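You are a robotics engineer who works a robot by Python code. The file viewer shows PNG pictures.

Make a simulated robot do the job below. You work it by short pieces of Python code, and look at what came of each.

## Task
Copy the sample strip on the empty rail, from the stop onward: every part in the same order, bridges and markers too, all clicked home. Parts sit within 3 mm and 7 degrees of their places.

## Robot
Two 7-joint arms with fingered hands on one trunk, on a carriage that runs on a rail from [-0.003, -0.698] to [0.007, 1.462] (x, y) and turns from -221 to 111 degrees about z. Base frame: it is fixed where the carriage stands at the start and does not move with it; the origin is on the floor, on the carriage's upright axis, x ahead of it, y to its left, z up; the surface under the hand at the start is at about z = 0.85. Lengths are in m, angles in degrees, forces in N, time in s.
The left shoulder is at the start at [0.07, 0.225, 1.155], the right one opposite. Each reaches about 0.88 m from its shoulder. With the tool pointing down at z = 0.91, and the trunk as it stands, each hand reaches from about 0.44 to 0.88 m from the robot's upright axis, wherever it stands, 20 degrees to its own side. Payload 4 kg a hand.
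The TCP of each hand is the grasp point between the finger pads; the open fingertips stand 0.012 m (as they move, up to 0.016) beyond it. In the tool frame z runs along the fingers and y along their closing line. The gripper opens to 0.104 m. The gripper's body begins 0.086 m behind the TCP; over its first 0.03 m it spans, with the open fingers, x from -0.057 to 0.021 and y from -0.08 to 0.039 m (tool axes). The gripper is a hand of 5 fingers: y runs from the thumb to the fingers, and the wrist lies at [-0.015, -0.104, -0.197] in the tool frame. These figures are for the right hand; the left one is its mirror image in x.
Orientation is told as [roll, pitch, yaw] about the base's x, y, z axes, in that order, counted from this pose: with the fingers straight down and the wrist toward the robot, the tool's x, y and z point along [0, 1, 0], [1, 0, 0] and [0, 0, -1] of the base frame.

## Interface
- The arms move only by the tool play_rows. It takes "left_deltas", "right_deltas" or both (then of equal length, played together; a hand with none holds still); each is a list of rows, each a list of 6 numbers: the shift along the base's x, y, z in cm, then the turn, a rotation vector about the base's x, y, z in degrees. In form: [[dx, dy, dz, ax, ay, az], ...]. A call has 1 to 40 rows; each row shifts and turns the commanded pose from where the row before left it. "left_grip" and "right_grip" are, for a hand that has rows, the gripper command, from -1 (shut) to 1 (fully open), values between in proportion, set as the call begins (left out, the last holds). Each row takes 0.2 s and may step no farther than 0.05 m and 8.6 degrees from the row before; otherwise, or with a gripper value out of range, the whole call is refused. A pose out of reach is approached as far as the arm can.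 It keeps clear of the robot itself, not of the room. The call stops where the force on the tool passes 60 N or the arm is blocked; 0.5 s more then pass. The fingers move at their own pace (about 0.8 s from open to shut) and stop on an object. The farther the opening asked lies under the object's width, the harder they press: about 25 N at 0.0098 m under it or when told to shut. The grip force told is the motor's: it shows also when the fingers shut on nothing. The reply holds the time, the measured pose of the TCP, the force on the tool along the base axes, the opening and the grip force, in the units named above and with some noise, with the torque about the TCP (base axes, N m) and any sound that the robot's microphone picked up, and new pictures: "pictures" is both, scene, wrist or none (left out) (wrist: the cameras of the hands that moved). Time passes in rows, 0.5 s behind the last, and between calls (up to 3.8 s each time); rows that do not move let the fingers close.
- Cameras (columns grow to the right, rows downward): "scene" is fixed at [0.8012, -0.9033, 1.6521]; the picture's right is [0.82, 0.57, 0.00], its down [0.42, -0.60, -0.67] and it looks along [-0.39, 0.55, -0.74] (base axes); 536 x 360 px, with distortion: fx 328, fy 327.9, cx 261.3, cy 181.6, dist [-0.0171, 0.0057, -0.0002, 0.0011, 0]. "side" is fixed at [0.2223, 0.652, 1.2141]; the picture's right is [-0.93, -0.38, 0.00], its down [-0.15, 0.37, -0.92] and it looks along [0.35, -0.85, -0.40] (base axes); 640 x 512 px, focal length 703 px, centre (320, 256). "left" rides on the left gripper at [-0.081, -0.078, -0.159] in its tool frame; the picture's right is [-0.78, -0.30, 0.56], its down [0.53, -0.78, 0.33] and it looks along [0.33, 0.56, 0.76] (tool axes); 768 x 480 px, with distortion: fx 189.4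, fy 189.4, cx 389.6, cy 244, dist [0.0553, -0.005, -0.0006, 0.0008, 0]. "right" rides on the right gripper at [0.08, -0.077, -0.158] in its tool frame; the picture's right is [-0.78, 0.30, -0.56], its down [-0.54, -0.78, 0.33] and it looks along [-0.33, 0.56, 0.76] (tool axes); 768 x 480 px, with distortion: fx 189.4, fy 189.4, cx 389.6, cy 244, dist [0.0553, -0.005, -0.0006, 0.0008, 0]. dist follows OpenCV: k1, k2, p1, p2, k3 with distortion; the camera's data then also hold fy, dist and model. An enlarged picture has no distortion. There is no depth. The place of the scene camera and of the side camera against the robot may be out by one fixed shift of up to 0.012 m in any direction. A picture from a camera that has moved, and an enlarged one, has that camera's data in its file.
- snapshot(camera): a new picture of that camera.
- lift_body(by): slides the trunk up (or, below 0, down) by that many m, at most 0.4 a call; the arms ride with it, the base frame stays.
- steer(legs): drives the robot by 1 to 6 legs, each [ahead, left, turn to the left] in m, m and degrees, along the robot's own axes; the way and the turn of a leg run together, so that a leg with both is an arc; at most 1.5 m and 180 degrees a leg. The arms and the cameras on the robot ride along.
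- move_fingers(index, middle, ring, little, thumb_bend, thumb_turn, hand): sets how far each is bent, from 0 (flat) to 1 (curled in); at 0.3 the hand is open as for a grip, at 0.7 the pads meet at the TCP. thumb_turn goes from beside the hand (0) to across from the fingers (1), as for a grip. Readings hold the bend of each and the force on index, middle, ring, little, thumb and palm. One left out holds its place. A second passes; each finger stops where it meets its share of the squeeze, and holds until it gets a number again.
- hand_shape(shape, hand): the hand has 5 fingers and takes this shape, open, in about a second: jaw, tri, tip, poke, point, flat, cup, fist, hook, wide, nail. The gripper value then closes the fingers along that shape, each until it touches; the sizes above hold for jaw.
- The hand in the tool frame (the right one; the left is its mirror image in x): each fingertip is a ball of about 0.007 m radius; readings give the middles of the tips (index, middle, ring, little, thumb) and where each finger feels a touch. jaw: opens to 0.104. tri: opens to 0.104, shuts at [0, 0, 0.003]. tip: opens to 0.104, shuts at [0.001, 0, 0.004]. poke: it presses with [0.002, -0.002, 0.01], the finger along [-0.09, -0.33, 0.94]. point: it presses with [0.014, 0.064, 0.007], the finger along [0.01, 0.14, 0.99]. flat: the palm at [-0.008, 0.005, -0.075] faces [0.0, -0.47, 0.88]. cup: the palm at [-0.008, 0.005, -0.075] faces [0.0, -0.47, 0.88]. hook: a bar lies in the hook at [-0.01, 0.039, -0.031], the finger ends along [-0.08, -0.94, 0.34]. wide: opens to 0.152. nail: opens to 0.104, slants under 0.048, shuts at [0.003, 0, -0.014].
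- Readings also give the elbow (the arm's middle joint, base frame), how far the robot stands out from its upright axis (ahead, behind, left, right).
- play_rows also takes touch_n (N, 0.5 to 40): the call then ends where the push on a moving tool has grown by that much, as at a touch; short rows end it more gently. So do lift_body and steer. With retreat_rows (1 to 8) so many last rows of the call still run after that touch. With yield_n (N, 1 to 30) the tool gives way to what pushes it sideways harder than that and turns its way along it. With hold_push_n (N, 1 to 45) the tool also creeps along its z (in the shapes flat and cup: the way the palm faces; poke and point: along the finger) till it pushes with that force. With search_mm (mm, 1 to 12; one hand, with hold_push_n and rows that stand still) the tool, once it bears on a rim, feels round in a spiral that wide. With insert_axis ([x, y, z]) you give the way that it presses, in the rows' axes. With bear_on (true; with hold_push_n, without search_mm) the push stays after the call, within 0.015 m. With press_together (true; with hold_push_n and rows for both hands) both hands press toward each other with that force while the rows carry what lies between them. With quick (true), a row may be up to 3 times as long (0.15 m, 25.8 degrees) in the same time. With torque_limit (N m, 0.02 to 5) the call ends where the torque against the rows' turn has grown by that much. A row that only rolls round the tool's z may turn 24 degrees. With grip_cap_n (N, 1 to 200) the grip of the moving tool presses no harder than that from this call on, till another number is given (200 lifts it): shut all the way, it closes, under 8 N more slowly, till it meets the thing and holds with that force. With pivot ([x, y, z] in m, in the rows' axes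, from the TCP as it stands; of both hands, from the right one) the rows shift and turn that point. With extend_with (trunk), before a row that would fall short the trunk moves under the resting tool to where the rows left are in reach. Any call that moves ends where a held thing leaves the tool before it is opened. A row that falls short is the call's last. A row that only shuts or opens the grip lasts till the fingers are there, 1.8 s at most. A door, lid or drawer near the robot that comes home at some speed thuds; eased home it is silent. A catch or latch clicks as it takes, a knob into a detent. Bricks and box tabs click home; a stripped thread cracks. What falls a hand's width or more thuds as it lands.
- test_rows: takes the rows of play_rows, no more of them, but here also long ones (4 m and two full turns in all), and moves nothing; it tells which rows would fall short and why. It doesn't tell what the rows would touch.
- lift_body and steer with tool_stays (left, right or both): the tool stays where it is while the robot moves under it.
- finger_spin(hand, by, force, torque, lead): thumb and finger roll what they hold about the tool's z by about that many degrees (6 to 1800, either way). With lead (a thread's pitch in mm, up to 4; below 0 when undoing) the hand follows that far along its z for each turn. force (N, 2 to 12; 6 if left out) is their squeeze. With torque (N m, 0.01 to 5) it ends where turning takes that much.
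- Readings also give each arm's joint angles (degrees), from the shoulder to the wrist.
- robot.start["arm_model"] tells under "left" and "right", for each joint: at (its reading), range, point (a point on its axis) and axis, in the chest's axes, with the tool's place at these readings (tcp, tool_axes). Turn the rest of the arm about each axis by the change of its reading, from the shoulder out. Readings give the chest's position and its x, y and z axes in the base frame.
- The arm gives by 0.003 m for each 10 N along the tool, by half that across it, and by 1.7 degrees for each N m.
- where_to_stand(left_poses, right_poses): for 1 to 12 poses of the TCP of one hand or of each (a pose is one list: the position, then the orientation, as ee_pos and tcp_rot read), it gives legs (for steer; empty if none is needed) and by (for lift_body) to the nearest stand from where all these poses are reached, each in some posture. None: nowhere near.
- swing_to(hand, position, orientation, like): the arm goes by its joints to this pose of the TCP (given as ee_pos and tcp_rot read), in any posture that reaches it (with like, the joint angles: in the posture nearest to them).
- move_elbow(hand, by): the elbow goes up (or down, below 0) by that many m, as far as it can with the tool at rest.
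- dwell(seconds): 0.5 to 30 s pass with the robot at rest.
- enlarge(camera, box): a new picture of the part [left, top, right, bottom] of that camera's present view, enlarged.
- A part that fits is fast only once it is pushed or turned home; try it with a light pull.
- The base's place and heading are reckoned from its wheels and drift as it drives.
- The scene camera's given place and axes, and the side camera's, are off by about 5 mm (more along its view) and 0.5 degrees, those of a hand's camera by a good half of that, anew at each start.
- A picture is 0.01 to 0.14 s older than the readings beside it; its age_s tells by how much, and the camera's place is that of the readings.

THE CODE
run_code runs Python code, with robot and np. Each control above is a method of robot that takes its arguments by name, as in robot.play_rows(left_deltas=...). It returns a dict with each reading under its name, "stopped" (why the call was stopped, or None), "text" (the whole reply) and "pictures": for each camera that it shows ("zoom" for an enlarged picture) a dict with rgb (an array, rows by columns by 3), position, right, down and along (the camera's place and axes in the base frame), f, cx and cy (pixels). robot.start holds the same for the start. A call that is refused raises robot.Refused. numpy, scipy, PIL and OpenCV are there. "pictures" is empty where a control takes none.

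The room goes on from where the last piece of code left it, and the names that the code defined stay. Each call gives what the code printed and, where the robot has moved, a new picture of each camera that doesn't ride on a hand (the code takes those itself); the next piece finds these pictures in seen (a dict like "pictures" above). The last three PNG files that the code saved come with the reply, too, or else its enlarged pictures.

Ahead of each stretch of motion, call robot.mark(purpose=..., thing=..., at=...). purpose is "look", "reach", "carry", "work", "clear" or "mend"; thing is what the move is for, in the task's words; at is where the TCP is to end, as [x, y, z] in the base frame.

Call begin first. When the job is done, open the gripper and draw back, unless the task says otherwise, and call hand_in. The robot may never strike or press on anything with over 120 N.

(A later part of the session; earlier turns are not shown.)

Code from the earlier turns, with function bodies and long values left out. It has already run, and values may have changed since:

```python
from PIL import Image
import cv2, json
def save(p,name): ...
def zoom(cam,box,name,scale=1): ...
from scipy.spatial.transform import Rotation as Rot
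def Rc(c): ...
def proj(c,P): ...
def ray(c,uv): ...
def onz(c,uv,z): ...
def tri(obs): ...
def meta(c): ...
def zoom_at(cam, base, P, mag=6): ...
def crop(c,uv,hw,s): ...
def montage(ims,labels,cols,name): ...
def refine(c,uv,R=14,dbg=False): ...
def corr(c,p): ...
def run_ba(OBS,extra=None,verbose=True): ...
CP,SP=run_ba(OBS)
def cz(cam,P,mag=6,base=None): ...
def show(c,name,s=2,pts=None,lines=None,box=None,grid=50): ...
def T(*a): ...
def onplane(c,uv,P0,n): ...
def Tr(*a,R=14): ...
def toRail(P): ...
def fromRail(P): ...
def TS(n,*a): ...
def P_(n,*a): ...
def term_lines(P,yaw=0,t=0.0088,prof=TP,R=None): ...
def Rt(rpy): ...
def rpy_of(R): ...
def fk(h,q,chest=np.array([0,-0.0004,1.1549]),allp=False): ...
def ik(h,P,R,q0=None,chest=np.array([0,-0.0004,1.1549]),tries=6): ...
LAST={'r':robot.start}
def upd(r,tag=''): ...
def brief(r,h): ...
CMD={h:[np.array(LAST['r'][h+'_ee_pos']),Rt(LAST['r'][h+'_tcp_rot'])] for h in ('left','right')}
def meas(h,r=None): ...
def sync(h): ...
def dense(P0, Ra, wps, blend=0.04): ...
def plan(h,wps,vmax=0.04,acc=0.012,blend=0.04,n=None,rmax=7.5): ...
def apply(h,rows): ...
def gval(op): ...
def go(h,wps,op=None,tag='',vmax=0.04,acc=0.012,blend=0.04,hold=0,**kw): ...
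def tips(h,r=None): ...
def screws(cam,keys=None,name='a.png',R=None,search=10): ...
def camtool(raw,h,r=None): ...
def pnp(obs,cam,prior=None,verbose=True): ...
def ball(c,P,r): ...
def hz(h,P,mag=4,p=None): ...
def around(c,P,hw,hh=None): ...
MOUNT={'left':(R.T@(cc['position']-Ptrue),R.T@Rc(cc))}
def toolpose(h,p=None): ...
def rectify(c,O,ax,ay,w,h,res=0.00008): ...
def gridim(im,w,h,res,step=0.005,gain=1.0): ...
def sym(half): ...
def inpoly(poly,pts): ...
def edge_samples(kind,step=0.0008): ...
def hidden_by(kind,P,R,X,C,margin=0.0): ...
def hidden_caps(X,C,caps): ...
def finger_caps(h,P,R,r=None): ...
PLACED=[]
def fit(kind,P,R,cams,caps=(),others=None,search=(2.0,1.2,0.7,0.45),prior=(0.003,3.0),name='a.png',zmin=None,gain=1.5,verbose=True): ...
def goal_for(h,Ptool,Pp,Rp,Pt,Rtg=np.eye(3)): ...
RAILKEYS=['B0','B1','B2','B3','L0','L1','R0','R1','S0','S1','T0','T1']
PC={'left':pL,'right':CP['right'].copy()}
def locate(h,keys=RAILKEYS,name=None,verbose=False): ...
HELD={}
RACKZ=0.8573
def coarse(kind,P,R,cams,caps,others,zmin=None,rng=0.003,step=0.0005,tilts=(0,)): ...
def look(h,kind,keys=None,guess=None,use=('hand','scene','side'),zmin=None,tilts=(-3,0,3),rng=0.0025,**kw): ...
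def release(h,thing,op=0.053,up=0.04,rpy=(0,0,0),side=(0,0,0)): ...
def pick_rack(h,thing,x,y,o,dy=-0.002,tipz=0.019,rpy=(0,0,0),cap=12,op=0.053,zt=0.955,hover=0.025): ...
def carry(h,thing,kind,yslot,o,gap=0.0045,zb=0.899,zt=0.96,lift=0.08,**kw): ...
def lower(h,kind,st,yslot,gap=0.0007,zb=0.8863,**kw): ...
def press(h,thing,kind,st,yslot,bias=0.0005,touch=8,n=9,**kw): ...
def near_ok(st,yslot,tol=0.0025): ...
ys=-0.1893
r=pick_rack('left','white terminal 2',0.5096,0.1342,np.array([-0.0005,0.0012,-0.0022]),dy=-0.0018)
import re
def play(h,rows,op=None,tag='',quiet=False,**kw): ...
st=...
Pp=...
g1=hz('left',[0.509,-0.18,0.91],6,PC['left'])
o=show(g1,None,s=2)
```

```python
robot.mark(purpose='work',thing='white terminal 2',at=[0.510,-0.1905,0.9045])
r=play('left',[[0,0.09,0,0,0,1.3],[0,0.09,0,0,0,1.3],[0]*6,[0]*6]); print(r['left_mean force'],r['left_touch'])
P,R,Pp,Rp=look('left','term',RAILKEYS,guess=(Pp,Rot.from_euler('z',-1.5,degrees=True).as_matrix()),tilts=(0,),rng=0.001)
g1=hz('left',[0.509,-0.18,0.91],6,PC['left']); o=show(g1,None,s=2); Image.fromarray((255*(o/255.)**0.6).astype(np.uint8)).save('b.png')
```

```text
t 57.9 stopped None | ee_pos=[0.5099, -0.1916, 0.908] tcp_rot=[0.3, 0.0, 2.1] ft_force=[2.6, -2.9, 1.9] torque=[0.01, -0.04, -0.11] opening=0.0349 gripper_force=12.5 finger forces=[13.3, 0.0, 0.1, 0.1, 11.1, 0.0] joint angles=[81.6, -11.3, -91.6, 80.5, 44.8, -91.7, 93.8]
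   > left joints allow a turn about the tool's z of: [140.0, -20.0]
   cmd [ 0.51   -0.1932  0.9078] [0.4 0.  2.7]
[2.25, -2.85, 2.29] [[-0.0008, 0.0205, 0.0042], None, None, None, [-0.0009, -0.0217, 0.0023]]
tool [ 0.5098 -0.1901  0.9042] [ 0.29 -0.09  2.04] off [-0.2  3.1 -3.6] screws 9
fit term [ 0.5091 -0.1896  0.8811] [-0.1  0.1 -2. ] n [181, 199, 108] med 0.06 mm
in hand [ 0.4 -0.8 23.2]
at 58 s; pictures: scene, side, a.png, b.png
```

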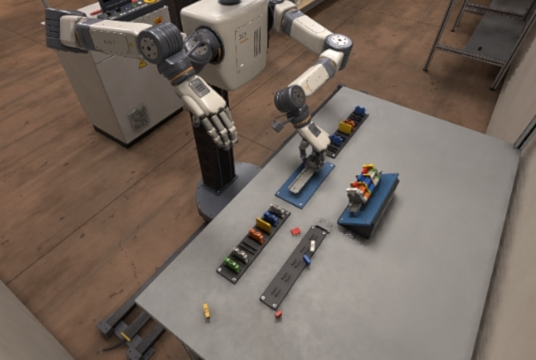

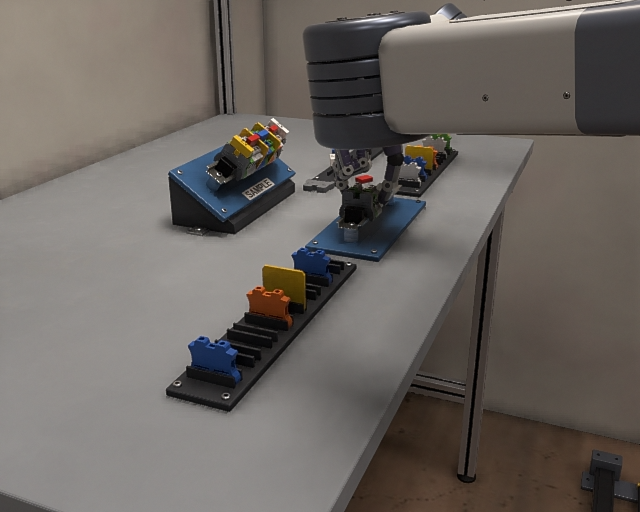

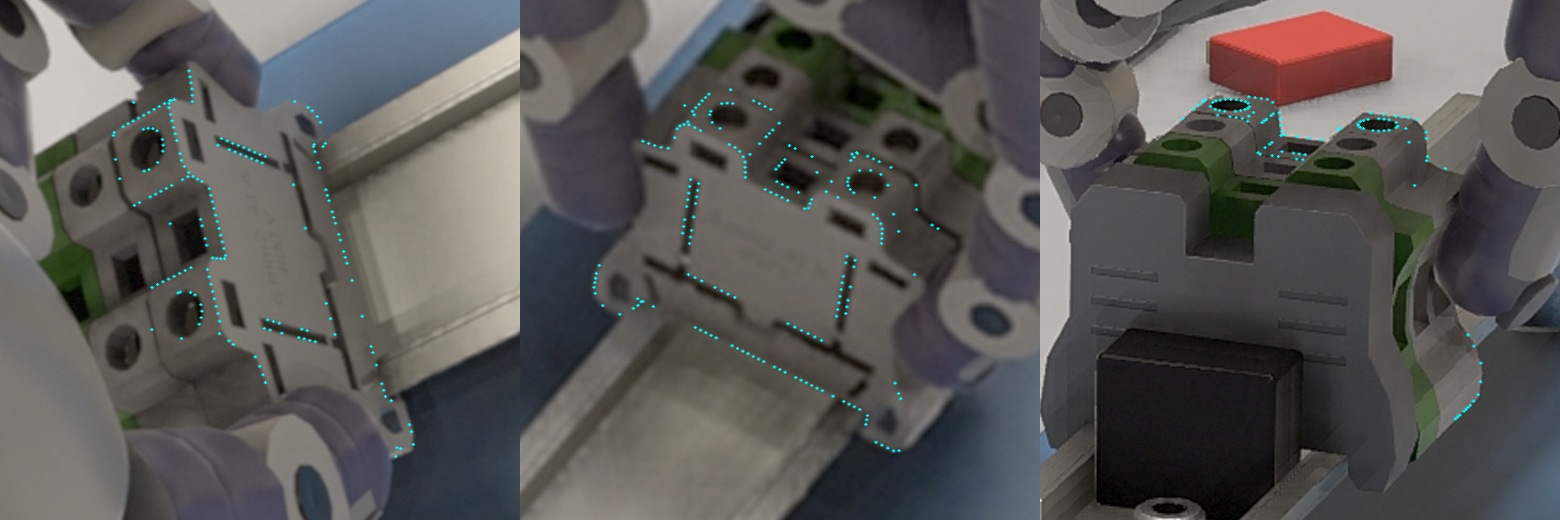

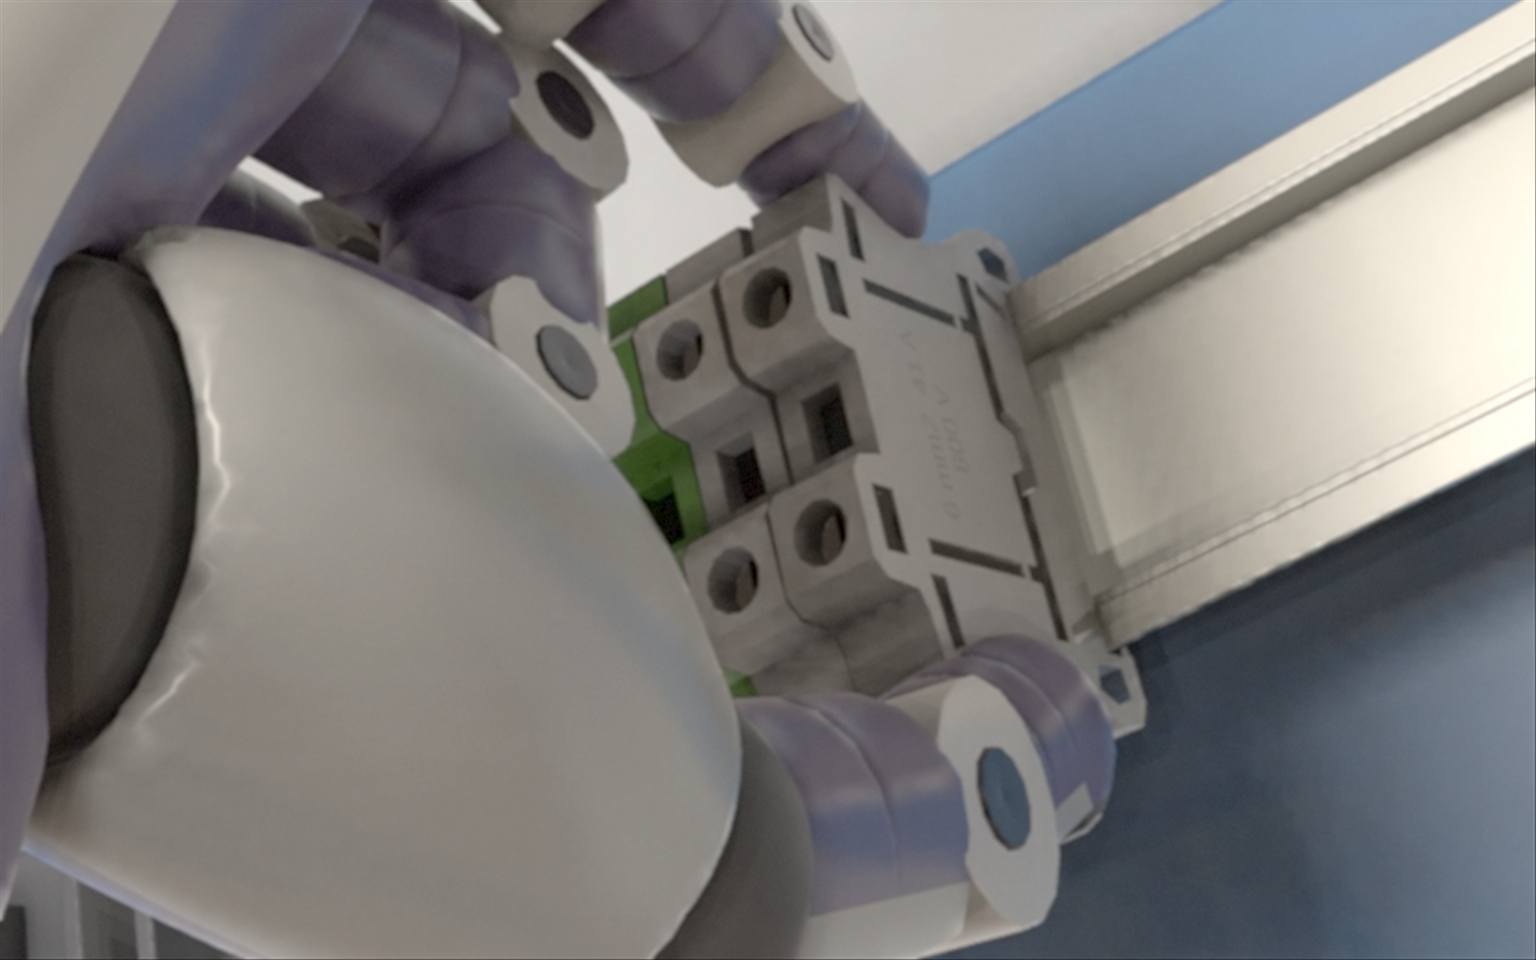

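```python
PLACED.append(('term',Pp,Rp))
release('left','white terminal 2',side=(0,-0.002,0))
robot.mark(purpose='reach',thing='white terminal 3',at=[0.509,-0.398,0.880])
r=upd(robot.hand_shape(shape='tip',hand='right')); print(r['right_fingertips'])
sync('right')
wl=[((0.55,0.05,1.15),None),((0.60,0.20,1.30),None)]; wr=[((0.50,-0.40,0.99),(0,0,0)),((0.509,-0.398,0.915),None)]
n=max(len(plan('left',wl)),len(plan('right',wr)))
rl=plan('left',wl,n=n); rr_=plan('right',wr,n=n)
t=robot.test_rows(left_deltas=rl.tolist(),right_deltas=rr_.tolist())['text']; print(n,t)
if 'every row is in reach' in t:
    r=upd(robot.play_rows(left_deltas=rl.tolist(),right_deltas=rr_.tolist(),right_grip=gval(0.053))); apply('left',rl); apply('right',rr_)
    brief(r,'right'); print(r['left_elbow'],r['left_ee_pos'],r['right_elbow'],r['right_fingertips'])
    o3,raw,_=screws('right'); pR=pnp(o3,'right')
```

```text
[[0.0011, 0.0579, 0.0025], [-0.0093, -0.0032, -0.0461], [-0.0238, -0.0077, -0.0529], [-0.0364, -0.0086, -0.0575], [0.0008, -0.059, 0.0026]]
17 every row is in reach
left fingertips at the last pose, as now bent (base frame): [[0.633, 0.202, 1.293], [0.596, 0.211, 1.344], [0.593, 0.227, 1.353], [0.592, 0.238, 1.359], [0.565, 0.202, 1.294]]
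right fingertips at the last pose, as now bent (base frame): [[0.568, -0.396, 0.912], [0.507, -0.406, 0.961], [0.502, -0.421, 0.968], [0.501, -0.434, 0.972], [0.451, -0.397, 0.913]]
t 65.0 stopped None | ee_pos=[0.5087, -0.3967, 0.9162] tcp_rot=[0.0, 0.0, 0.0] ft_force=[0.4, -0.6, -0.2] torque=[0.01, 0.0, -0.01] opening=0.0519 gripper_force=0.0 finger forces=[0.0, 0.0, 0.0, 0.0, 0.0, 0.0] joint angles=[-29.7, 109.8, 10.8, 115.4, 66.3, -36.0, 51.6]
   > left joints allow a turn about the tool's z of: [90.0, -90.0]
   > right joints allow a turn about the tool's z of: [150.0, -10.0]
[0.33, 0.3971, 1.29] [0.6001, 0.2019, 1.2969] [0.1448, -0.5433, 1.2479] [[-0.0001, 0.0334, 0.0044], [-0.0092, -0.0035, -0.0466], [-0.0258, -0.0077, -0.0546], [-0.0354, -0.0075, -0.0622], [0.0002, -0.0352, 0.0029]]
pnp right [-0.23 -0.49 -0.8 ] [-0.2    0.044  0.109] res [  0.1 -37.6  -0.2   2.9  -1.1   0.6   0.7   1.4   0.    0.4   2.4  -2.7  -0.7  -1.   -1.   -1.7  48.3  -0.4  -1.6   2. ]
at 65 s; pictures: scene, side, a.png
```

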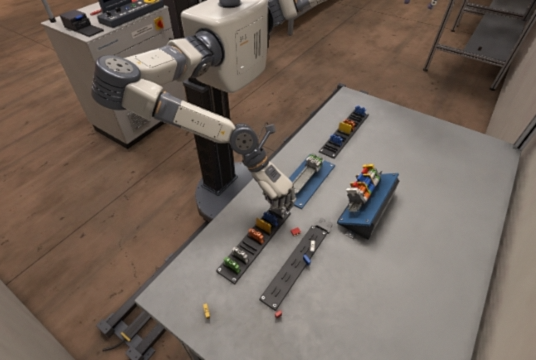

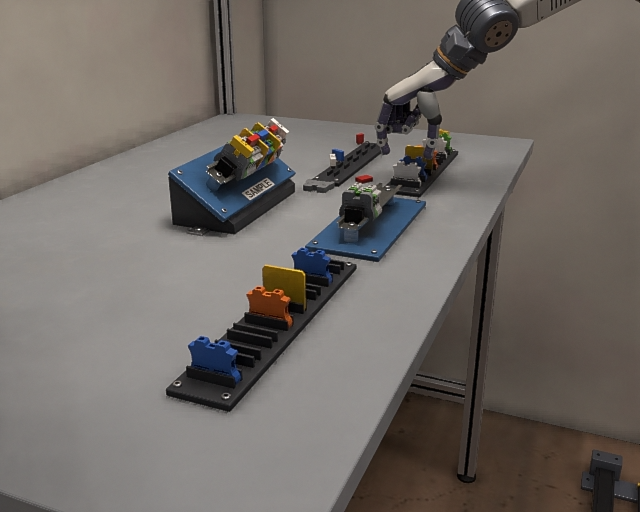

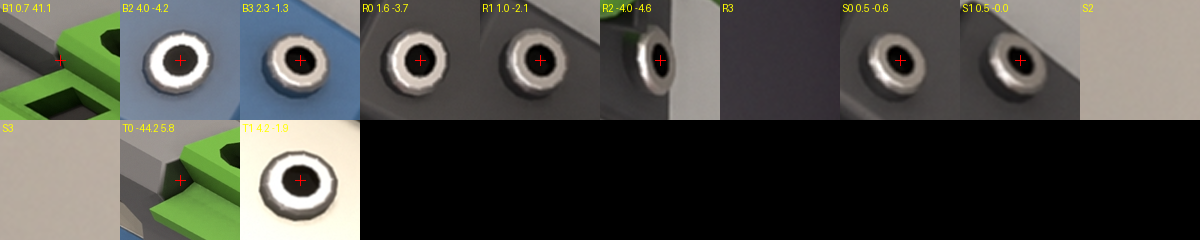

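```python
import itertools
def robust_pnp(o,h,verbose=False):
    o=list(o); err=lambda p,q:np.linalg.norm(proj(corr(q[2],p),SP[q[1]])[0]-q[3])
    o=[q for q in o if err(CP[h],q)<30]
    while True:
        p=pnp(o,h,verbose=False); e=np.array([err(p,q) for q in o])
        if e.max()<0.6 or len(o)<=3: break
        sc_=[]
        for i in range(len(o)):
            oo=o[:i]+o[i+1:]; pp=pnp(oo,h,verbose=False); sc_.append(np.sum([min(err(pp,q),5)**2 for q in oo]))
        o.pop(int(np.argmin(sc_)))
    if verbose: print([q[1] for q in o],e.round(1))
    return p,o,e
def locate(h,keys=None,name=None,verbose=False):
    o,raw,_=screws(h,keys or list(SP),name=name)
    if len(o)<2: print('few screws',[q[1] for q in o]); return toolpose(h,PC[h])
    p,o,e=robust_pnp(o,h,verbose); PC[h]=p
    P,R=toolpose(h,p); print('tool',P,rpy_of(R).round(2),'off',((P-CMD[h][0])*1000).round(1),'screws',len(o),'err %.1f'%e.max()); return P,R
pR,_,_=robust_pnp(o3,'right',True); PC['right']=pR
tp=tips('right'); M_=tp[[0,4]].mean(0); gs=[hz('right',M_,5,pR),cz('scene',M_),cz('side',M_)]; HW=[60,32,50]
ims=[]
for i,rad in ((0,0.007),(4,0.0075)):
    for c,hw in zip(gs,HW):
        o=show(c,None,s=200/hw,box=around(c,tp[i],hw),lines=[ball(c,tp[i],rad)],pts=[tp[i]])
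        ims.append(cv2.resize((255*(o/255.)**0.6).astype(np.uint8),(400,400)))
montage(ims,['i']*3+['t']*3,3,'a.png')
print(camtool(corr(raw,pR),'right'))
```

```text
['B2', 'B3', 'R0', 'R1', 'R2', 'S0', 'S1', 'T1'] [0.1 0.1 0.1 0.  0.1 0.1 0.2 0.1]
(array([ 0.0855, -0.0816, -0.1627]), array([[-0.7781, -0.5317, -0.3344],
       [ 0.2938, -0.7786,  0.5545],
       [-0.5552,  0.3331,  0.7621]]))
at 65 s; pictures: a.png
```

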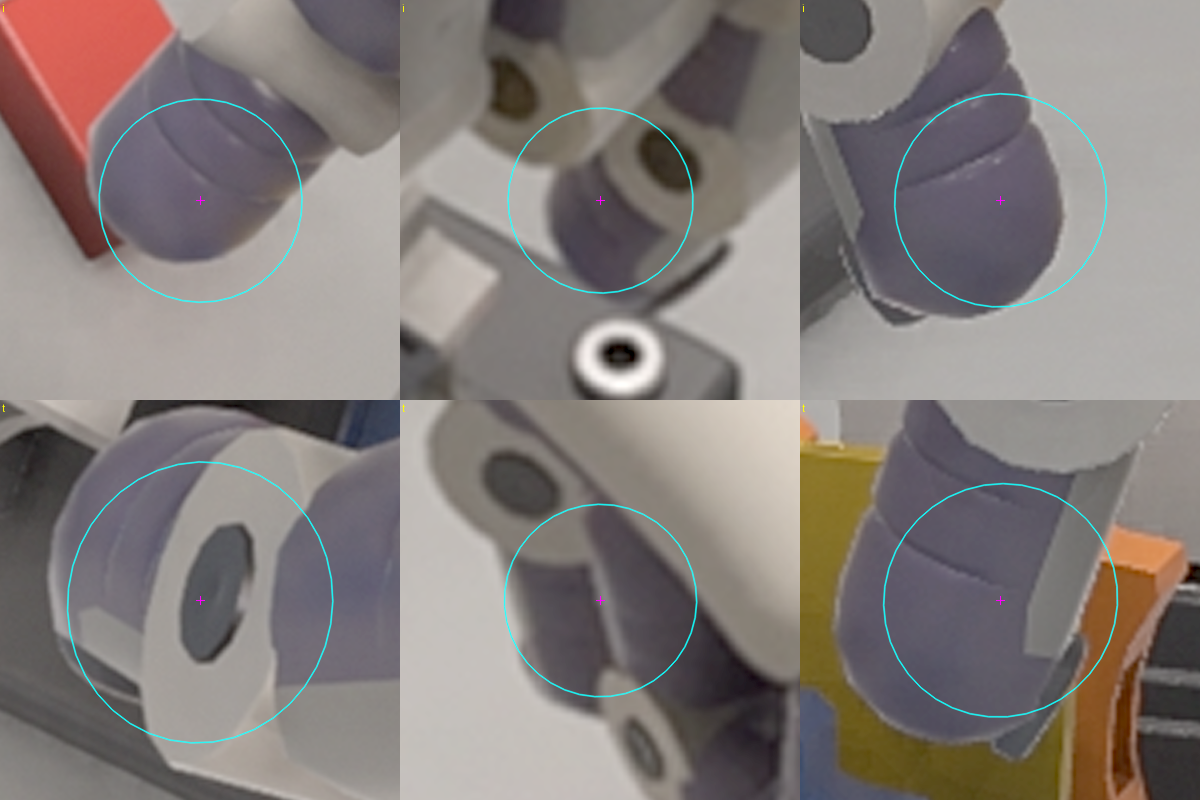

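```python
ds=[]
for i,pp in ((0,[(188,160),(240,212),(156,212)]),(4,[(185,150),(222,220),(153,227)])):
    ob=[(c,proj(c,tp[i])[0]+(np.array(a)-200)/(200/hw)) for c,hw,a in zip(gs,HW,pp)]
    Q=tri(ob); print(i,(Q-tp[i])*1000,[(proj(c,Q)[0]-u).round(1) for c,u in ob]); ds.append(Q-tp[i])
dl=np.mean(ds,0); P,R=meas('right'); Ptrue=P+dl; cc=corr(raw,pR)
MOUNT['right']=(R.T@(cc['position']-Ptrue),R.T@Rc(cc)); print(Ptrue,Ptrue-CMD['right'][0],MOUNT['right'][0])
ims=[]
for i,rad in ((0,0.007),(4,0.0075)):
    for c,hw in zip(gs,HW):
        o=show(c,None,s=200/hw,box=around(c,tp[i]+dl,hw),lines=[ball(c,tp[i]+dl,rad)],pts=[tp[i]+dl])
        ims.append(cv2.resize((255*(o/255.)**0.6).astype(np.uint8),(400,400)))
montage(ims,['i']*3+['t']*3,3,'a.png')
```

```text
0 [ 2.7115  1.3825 -0.8051] [array([0.2, 0.5]), array([-0.1, -0.2]), array([-0.5,  0.2])]
4 [ 2.3696  0.7989 -1.8155] [array([0.5, 1.8]), array([1.4, 0.3]), array([ 1.6, -0.1])]
[ 0.5112 -0.3956  0.9149] [ 0.0022  0.0024 -0.0001] [ 0.0844 -0.0841 -0.164 ]
at 65 s; pictures: a.png
```

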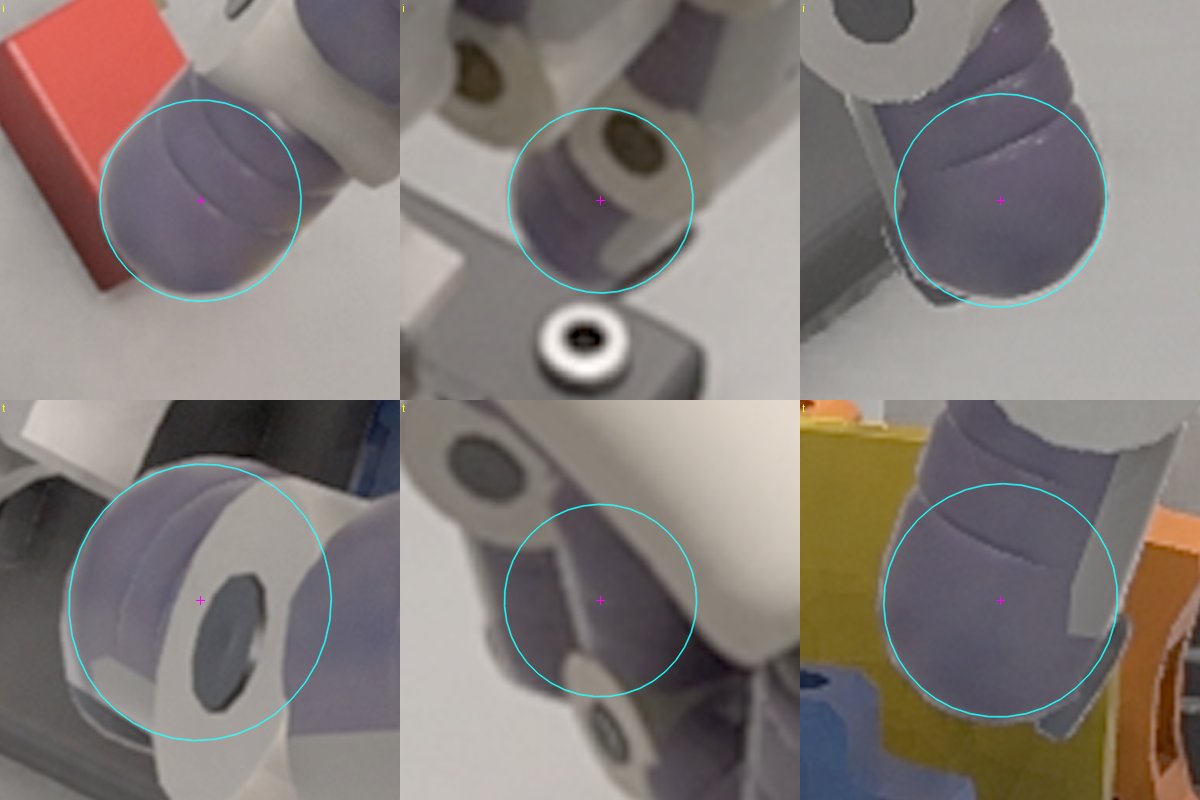

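```python
def grip_rack(h,x,y,dy=-0.0027,tipz=0.019,rpy=(5,0,0),cap=12,P=None,R=None,tol=0.0009):
    Rg=Rt(rpy); tgt=np.array([x,y+dy,RACKZ+tipz])-Rg@[0,-0.0008,0.0038]
    if P is None: P,R=locate(h)
    dR=Rg@R.T; g=CMD[h][0]+tgt-P
    r=go(h,[(np.r_[g[:2],0.5*(g[2]+CMD[h][0][2])],dR@CMD[h][1]),(g,None)],vmax=0.015,acc=0.006,quiet=True)
    if r['stopped']: brief(r,h); return None
    P,R=locate(h); e=P-tgt; print('grip error mm',(e*1000).round(1),rpy_of(R).round(1))
    if abs(e[1])>0.003 or abs(e[2])>0.003: print('not closing'); return None
    rows=np.zeros((1,6))
    if abs(e[1])>tol:
        r=play(h,[[0,-e[1]*100,0,0,0,0]],quiet=True); P,R=locate(h); e=P-tgt; print('after nudge',(e*1000).round(1))
        if abs(e[1])>tol+0.0003: print('not closing'); return None
    r=play(h,rows,op=0,grip_cap_n=cap); print(r.get(h+'_touch'))
    HELD[h]=(R.T@(np.array([P[0]-0.001,y,RACKZ])-P),R.T); return r
def carry(h,thing,kind,yslot,o,gap=0.0055,zb=0.899,zt=0.96,lift=0.08,yaw=0,**kw):
    a,b=HELD[h]; Rg=Rot.from_euler('z',yaw,degrees=True).as_matrix()@b.T; hov=np.array([0.5091,yslot-gap,zb])-Rg@a
    robot.mark(purpose='carry',thing=thing,at=(np.array([0.5091,yslot,0.881])-Rg@a).round(4).tolist())
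    rows=plan(h,[(CMD[h][0]+[0,0,lift],None),(np.r_[hov[:2]-[0,0.004],zt]-o,Rg),(hov-o,None)],blend=0.03)
    t=robot.test_rows(**{h+'_deltas':rows.tolist()})['text']
    if 'every row is in reach' not in t: print(t); return None
    r=play(h,rows)
    if r['stopped']: return None
    return look(h,kind,RAILKEYS,**kw)
ys=-0.1984
r=grip_rack('right',0.5089,-0.3953)
if r: st=carry('right','white terminal 3','term',ys,np.array([0.002,0.002,0.0]),yaw=-1.5)
```

```text
tool [ 0.5113 -0.3956  0.9149] [0. 0. 0.] off [ 2.3  2.4 -0.1] screws 8 err 0.2
tool [ 0.5089 -0.3986  0.879 ] [ 5.19 -0.07  0.03] off [ 1.5  2.2 -1.1] screws 7 err 0.1
grip error mm [-0.8 -0.2 -1. ] [ 5.2 -0.1  0. ]
t 67.9 stopped None | ee_pos=[0.5083, -0.4006, 0.8807] tcp_rot=[5.1, -0.1, 0.2] ft_force=[-1.4, -0.9, 0.7] torque=[0.0, 0.0, -0.02] opening=0.0353 gripper_force=12.3 finger forces=[11.1, 0.0, 0.0, 0.0, 11.1, 0.1] joint angles=[-35.3, 107.1, 11.0, 112.4, 66.5, -28.8, 50.4]
   > right joints allow a turn about the tool's z of: [160.0, 0.0]
   cmd [ 0.5074 -0.4007  0.8802] [ 5. -0. -0.]
[[0.0002, 0.0204, 0.0036], None, None, None, [-0.0001, -0.0199, 0.0032]]
t 70.6 stopped None | ee_pos=[0.5092, -0.2075, 0.9204] tcp_rot=[5.4, -0.2, -1.5] ft_force=[-0.6, 0.5, -0.2] torque=[-0.01, -0.01, 0.01] opening=0.0353 gripper_force=12.1 finger forces=[10.9, 0.0, 0.1, 0.0, 10.9, 0.0] joint angles=[-50.6, 132.9, 33.6, 126.0, 50.8, -44.1, 98.6]
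   > right joints allow a turn about the tool's z of: [70.0, -40.0]
   cmd [ 0.508  -0.2092  0.9207] [ 5.2 -0.1 -1.5]
tool [ 0.5096 -0.206   0.919 ] [ 5.42 -0.2  -1.57] off [ 1.6  3.2 -1.7] screws 7 err 0.2
fit term [ 0.5098 -0.2031  0.8979] [-0.2 -0.1 -0.9] n [140, 59, 167] med 0.05 mm
in hand [ 0.9 -0.  21.3]
at 71 s; pictures: scene, side, a.png
```

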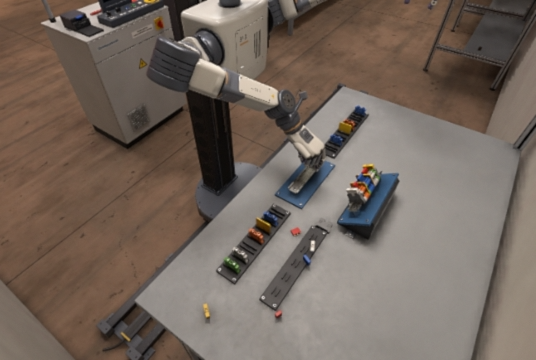

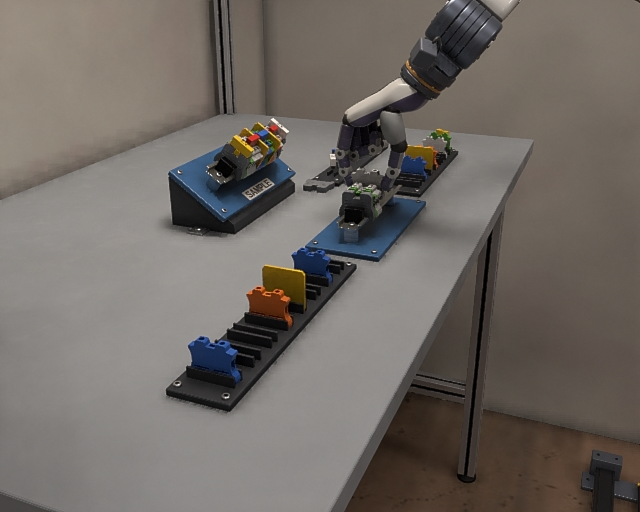

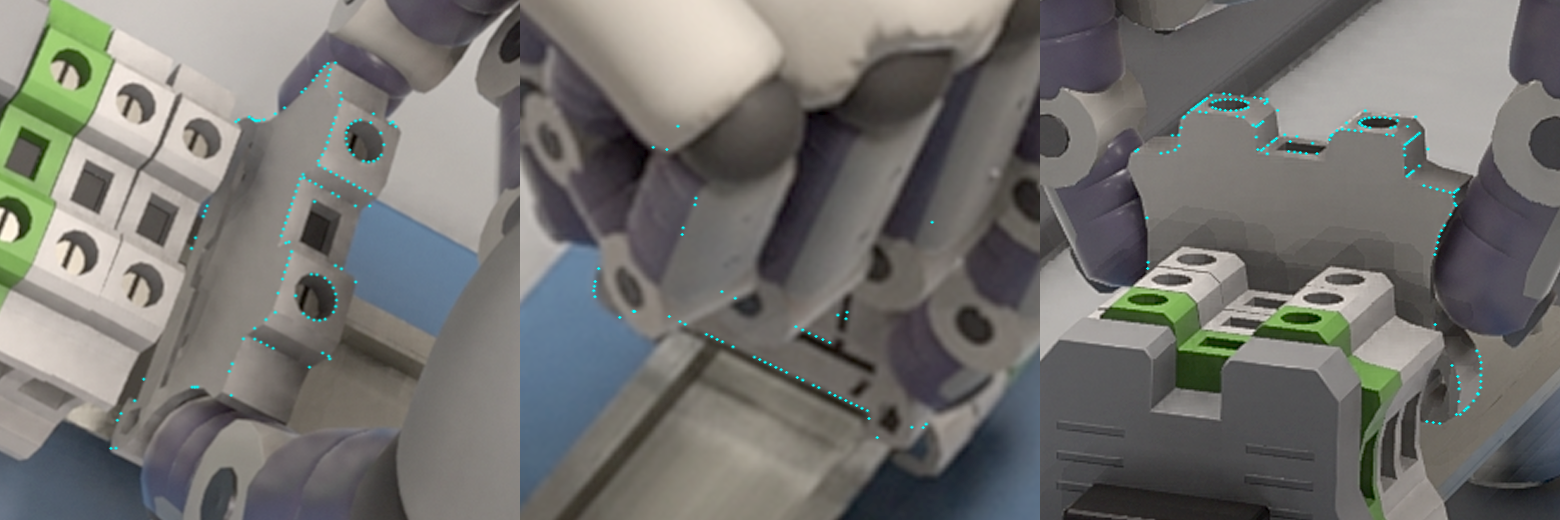

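```python
def finger_caps(h,P,R,r=None):
    t=np.array((r or LAST['r'])[h+'_fingertips']); m=1 if h=='right' else -1; W=lambda q:R@(np.array(q,float))+P
    i,th=t[0],t[4]; k=np.array([m*0.008,0.032,-0.078]); pip=np.array([m*0.004,0.024+0.58*i[1],-0.036+0.0]); tb=np.array([0,-0.03,-0.095]); ip=th+[0,-0.009,-0.021]
    dip=i+[m*0.001,0.008,-0.015]
    c=[(W(i),W(dip),0.008),(W(dip),W(pip),0.0095),(W(pip),W(k),0.011),(W(th),W(ip),0.009),(W(ip),W(tb),0.013)]
    for j,(x,z,zk) in enumerate(((-0.010,-0.033,-0.078),(-0.028,-0.038,-0.081),(-0.043,-0.050,-0.085))):
        p=[m*x,0.023,z]; d=[m*(x+0.001),-0.002,z-0.01]; kk=[m*(x-0.003*j),0.030,zk]
        c+=[(W(t[j+1]),W(d),0.009),(W(d),W(p),0.0095),(W(p),W(kk),0.011),(W(kk),W([m*(x*0.6-0.005),-0.045,-0.125]),0.016)]
    c.append((W(k),W([m*0.003,-0.045,-0.125]),0.016))
    return c
def lower(h,kind,st,yslot,gap=0.0005,zb=0.8863,yaw=0,**kw):
    P,R,Pp,Rp=st; g=goal_for(h,P,Pp,Rp,[0.5091,yslot-gap,zb],Rot.from_euler('z',yaw,degrees=True).as_matrix())
    r=go(h,[((CMD[h][0]*[0.3,.6,.3]+g[0]*[0.7,.4,.7]),g[1]),g],vmax=0.008,acc=0.004,quiet=True)
    print('F',r[h+'_ft_force'],r['stopped'])
    return look(h,kind,RAILKEYS,**kw)
def press(h,thing,kind,st,yslot,bias=0.0012,touch=8,n=9,**kw):
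    P,R,Pp,Rp=st; d=np.array([0.5091,yslot+bias,0.881])-Pp
    robot.mark(purpose='work',thing=thing,at=(CMD[h][0]+d).round(4).tolist())
    rows=[[d[0]*70,d[1]*70,-0.04,0,0,0],[d[0]*30,d[1]*30,-0.10,0,0,0]]+[[0,0,-0.14,0,0,0]]*(n+1)
    r=play(h,rows,touch_n=touch); snap='snap' in r['text'] or 'click' in r['text']
    st=look(h,kind,RAILKEYS,**kw); print('SNAP' if snap else 'NO SNAP')
    return snap,st
def near_ok(st,yslot,tol=0.0025,ang=3.2):
    Pp,Rp=st[2:]; return abs(Pp[0]-0.5091)<0.0016 and abs(Pp[1]-yslot)<tol and np.degrees(Rot.from_matrix(Rp).magnitude())<ang
st=lower('right','term',st,ys,yaw=-1.3)
```

```text
F [0.8, -0.1, -0.1] None
tool [ 0.5083 -0.2031  0.9074] [ 5.43 -0.17 -1.61] off [ 0.9  2.  -1.6] screws 7 err 0.2
fit term [ 0.5082 -0.2002  0.8866] [-0.5 -0.  -0.9] n [133, 20, 182] med 0.06 mm
in hand [ 0.8 -0.2 21. ]
at 72 s; pictures: scene, side, a.png
```

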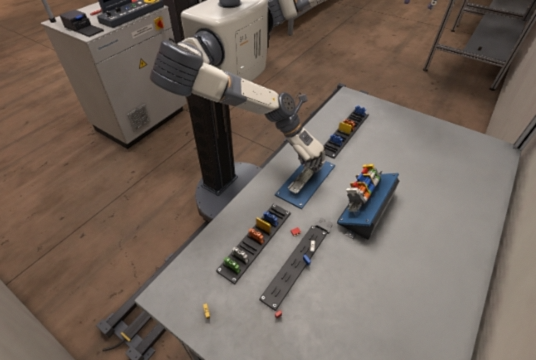

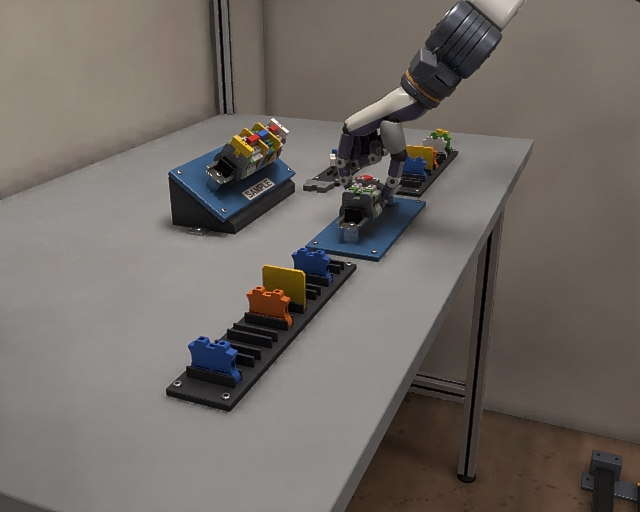

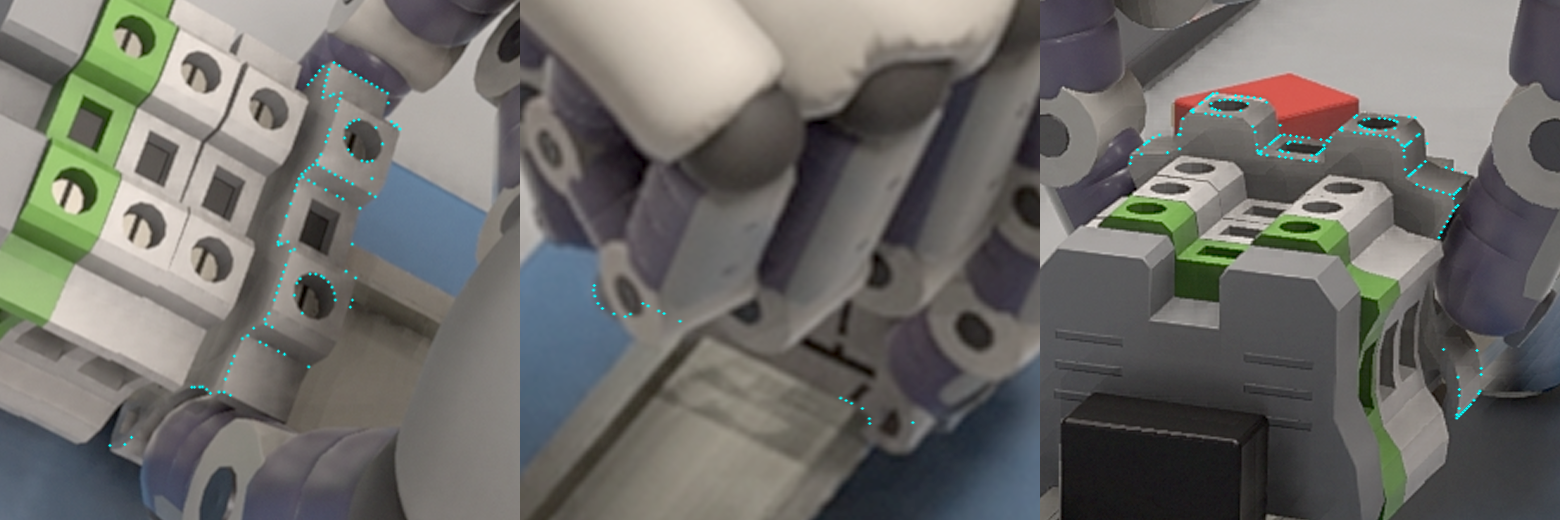

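```python
def snug(h,thing,kind,st,yslot,bias=0.0012,zb=0.8845,**kw):
    P,R,Pp,Rp=st; d=np.array([0.5091,yslot+bias,zb])-Pp
    robot.mark(purpose='work',thing=thing,at=(CMD[h][0]+d*[1,1,0]+[0,0,0.881-Pp[2]]).round(4).tolist())
    r=play(h,[[d[0]*70,d[1]*65,d[2]*35,0,0,0],[d[0]*30,d[1]*35,d[2]*65,0,0,0]],quiet=True); print('F',r[h+'_ft_force'],r['stopped'],'snap' in r['text'])
    return look(h,kind,RAILKEYS,**kw)
def push(h,kind,st,dx=0,dy=0,touch=8,n=9,**kw):
    rows=[[dx*100,dy*100,-0.10,0,0,0]]+[[0,0,-0.14,0,0,0]]*n
    r=play(h,rows,touch_n=touch); snap='heard: snap' in r['text'] or 'click' in r['text']
    st=look(h,kind,RAILKEYS,**kw); print('SNAP' if snap else 'NO SNAP')
    return snap,st
st=snug('right','white terminal 3','term',st,ys)
if abs(st[2][1]-ys)<0.0004 and near_ok(st,ys): snap,st=push('right','term',st,dx=(0.5091-st[2][0])*0.7)
```

```text
F [0.4, -1.1, 0.8] None False
tool [ 0.5096 -0.2008  0.9065] [ 5.41 -0.17 -1.66] off [ 1.3  1.2 -0.5] screws 7 err 0.2
fit term [ 0.5095 -0.1977  0.8858] [ 0.  -0.1 -0.9] n [120, 14, 197] med 0.05 mm
in hand [ 1.1 -0.2 20.8]
at 72 s; pictures: scene, side, a.png
```

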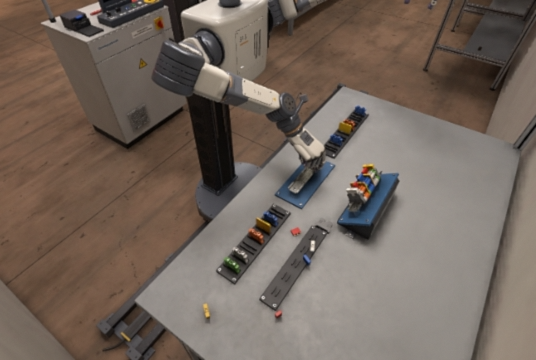

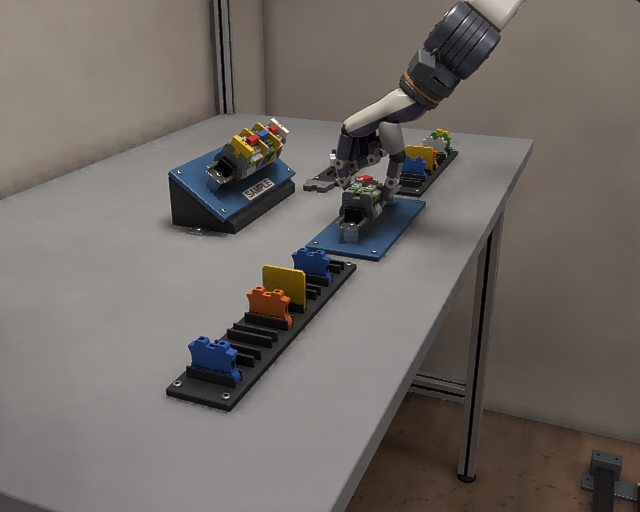

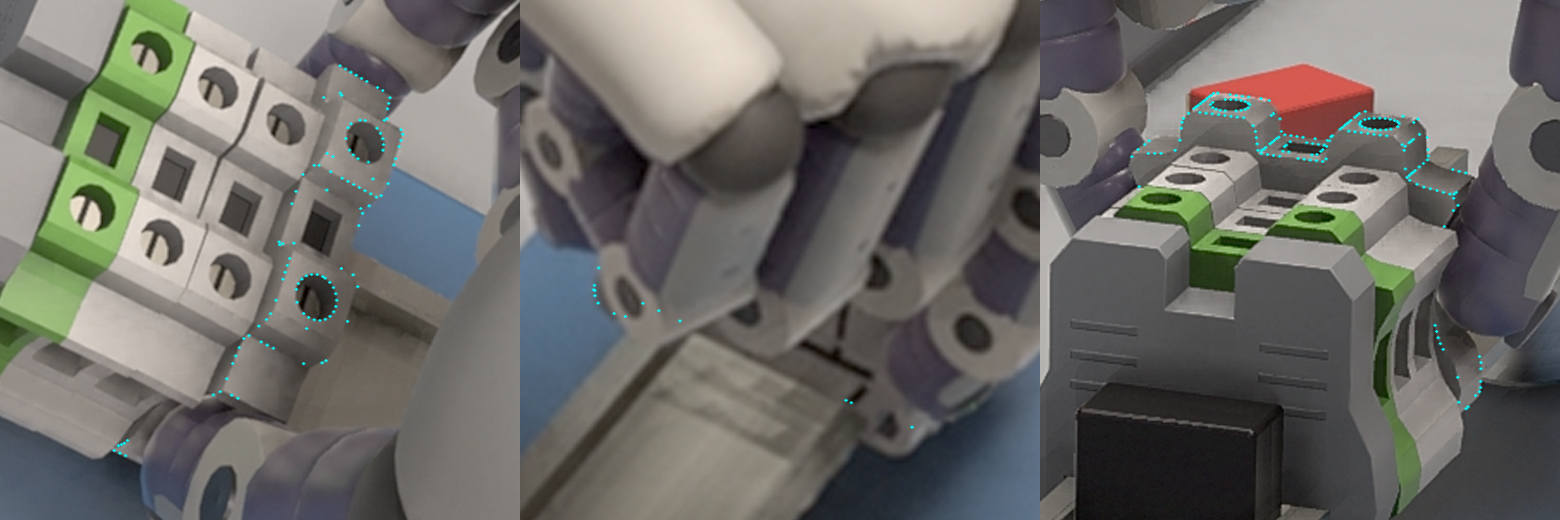

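```python
snap,st=push('right','term',st,dx=-0.0003,dy=-0.0008)
```

```text
t 74.4 stopped stopped in row 8 (right hand): the force on the tool changed by as much as was asked; the commanded pose now lies on the row's line, as far along as the tool got | ee_pos=[0.5094, -0.2011, 0.903] tcp_rot=[5.5, -0.4, -1.5] ft_force=[-1.8, -3.2, 3.5] torque=[0.02, 0.04, -0.02] opening=0.0352 gripper_force=12.2 finger forces=[10.9, 0.1, 0.1, 0.0, 12.2, 0.0] joint angles=[-54.5, 133.9, 34.7, 125.5, 46.9, -44.8, 101.8]
   > right joints allow a turn about the tool's z of: [60.0, -130.0]
   > heard: snap
   > stopped in row 8 (right hand): the force on the tool changed by as much as was asked; the commanded pose now lies on the row's line, as far along as the tool got
   cmd [ 0.5079 -0.2028  0.9034] [ 5.4  0.  -1.8]
tool [ 0.5091 -0.2006  0.902 ] [ 5.42 -0.24 -1.59] off [ 1.2  2.2 -1.4] screws 8 err 0.2
fit term [ 0.5091 -0.198   0.8811] [-0.3 -0.2 -1.7] n [133, 27, 159] med 0.06 mm
in hand [ 0.7 -0.1 21. ]
SNAP
at 74 s; pictures: scene, side, a.png
```

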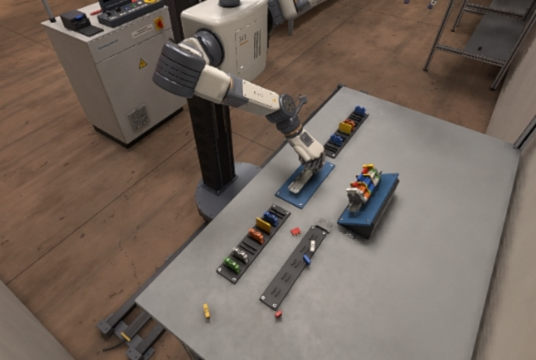

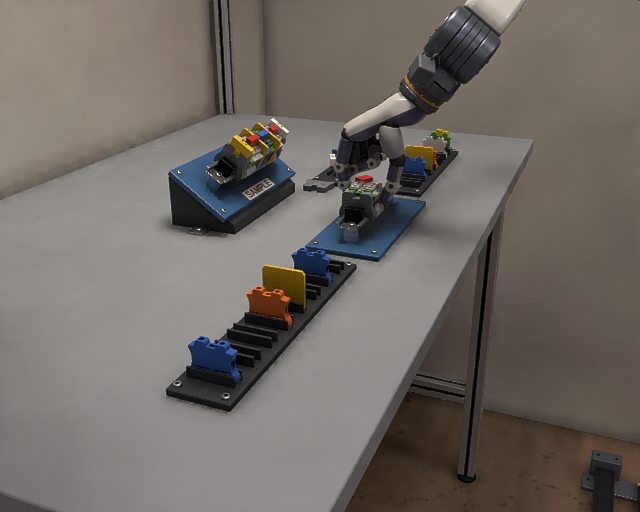

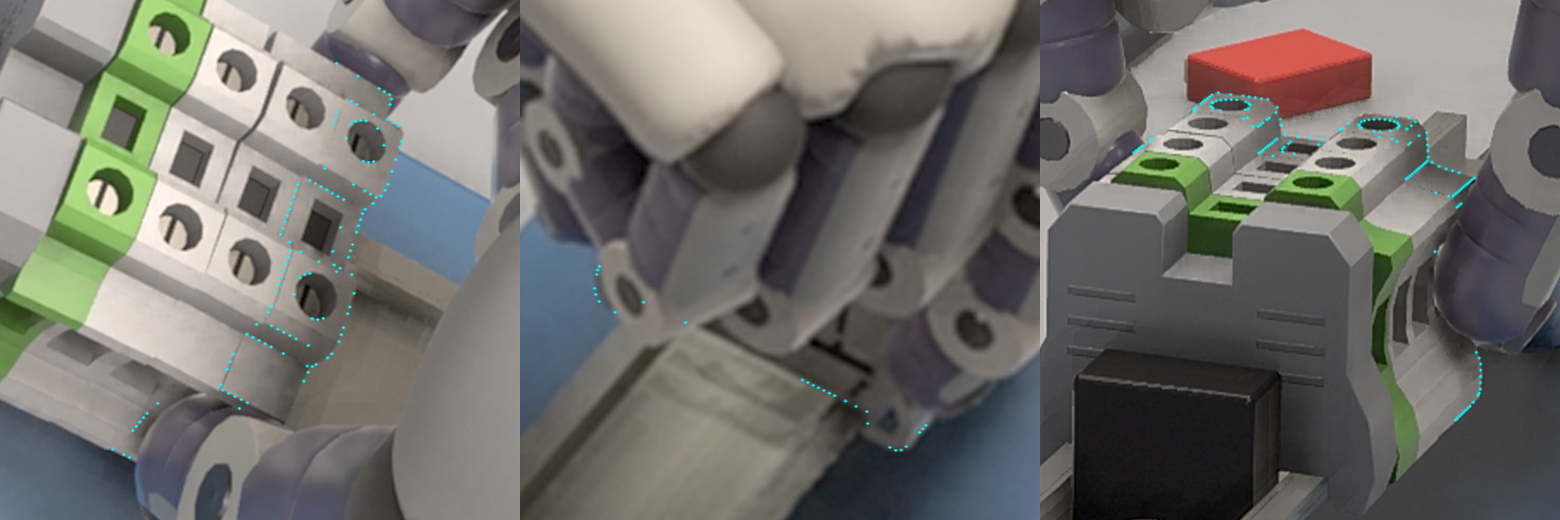

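```python
PLACED.append(('term',st[2],st[3]))
release('right','white terminal 3',rpy=(3,0,0),side=(0,-0.001,0))
robot.mark(purpose='reach',thing='yellow plate 1',at=[0.5097,-0.4675,0.884])
o=np.array([0.0018,0.0022,-0.0005])
r=go('right',[(np.array([0.5097,-0.4675,0.96])-o,(2,0,0)),(np.array([0.5097,-0.4675,0.915])-o,None)],blend=0.03,op=0.059)
P,R,Pp,Rp=look('right','plate',guess=(np.array([0.5089,-0.4673,RACKZ]),np.eye(3)),zmin=0.869,tilts=(-2,0,2))
print('y at grip height',(Pp+Rp@[0,0,0.023]))
```

```text
t 79.2 stopped None | ee_pos=[0.509, -0.4689, 0.913] tcp_rot=[2.1, 0.1, 0.3] ft_force=[-0.4, 0.2, 0.1] torque=[0.0, 0.01, 0.02] opening=0.0581 gripper_force=0.1 finger forces=[0.1, 0.0, 0.0, 0.1, 0.0, 0.0] joint angles=[-17.0, 103.6, -1.6, 105.9, 83.5, -33.1, 26.4]
   > right joints allow a turn about the tool's z of: [180.0, 0.0]
   cmd [ 0.5079 -0.4697  0.9155] [2. 0. 0.]
tool [ 0.5099 -0.4664  0.9116] [2.15 0.12 0.16] off [ 2.   3.3 -3.9] screws 8 err 0.2
fit plate [ 0.509  -0.4677  0.8573] [-0.4 -0.1 -0.3] n [123, 44, 125] med 0.06 mm
in hand [-3.3 -0.7 54.3]
y at grip height [ 0.509  -0.4675  0.8803]
at 79 s; pictures: scene, side, a.png
```

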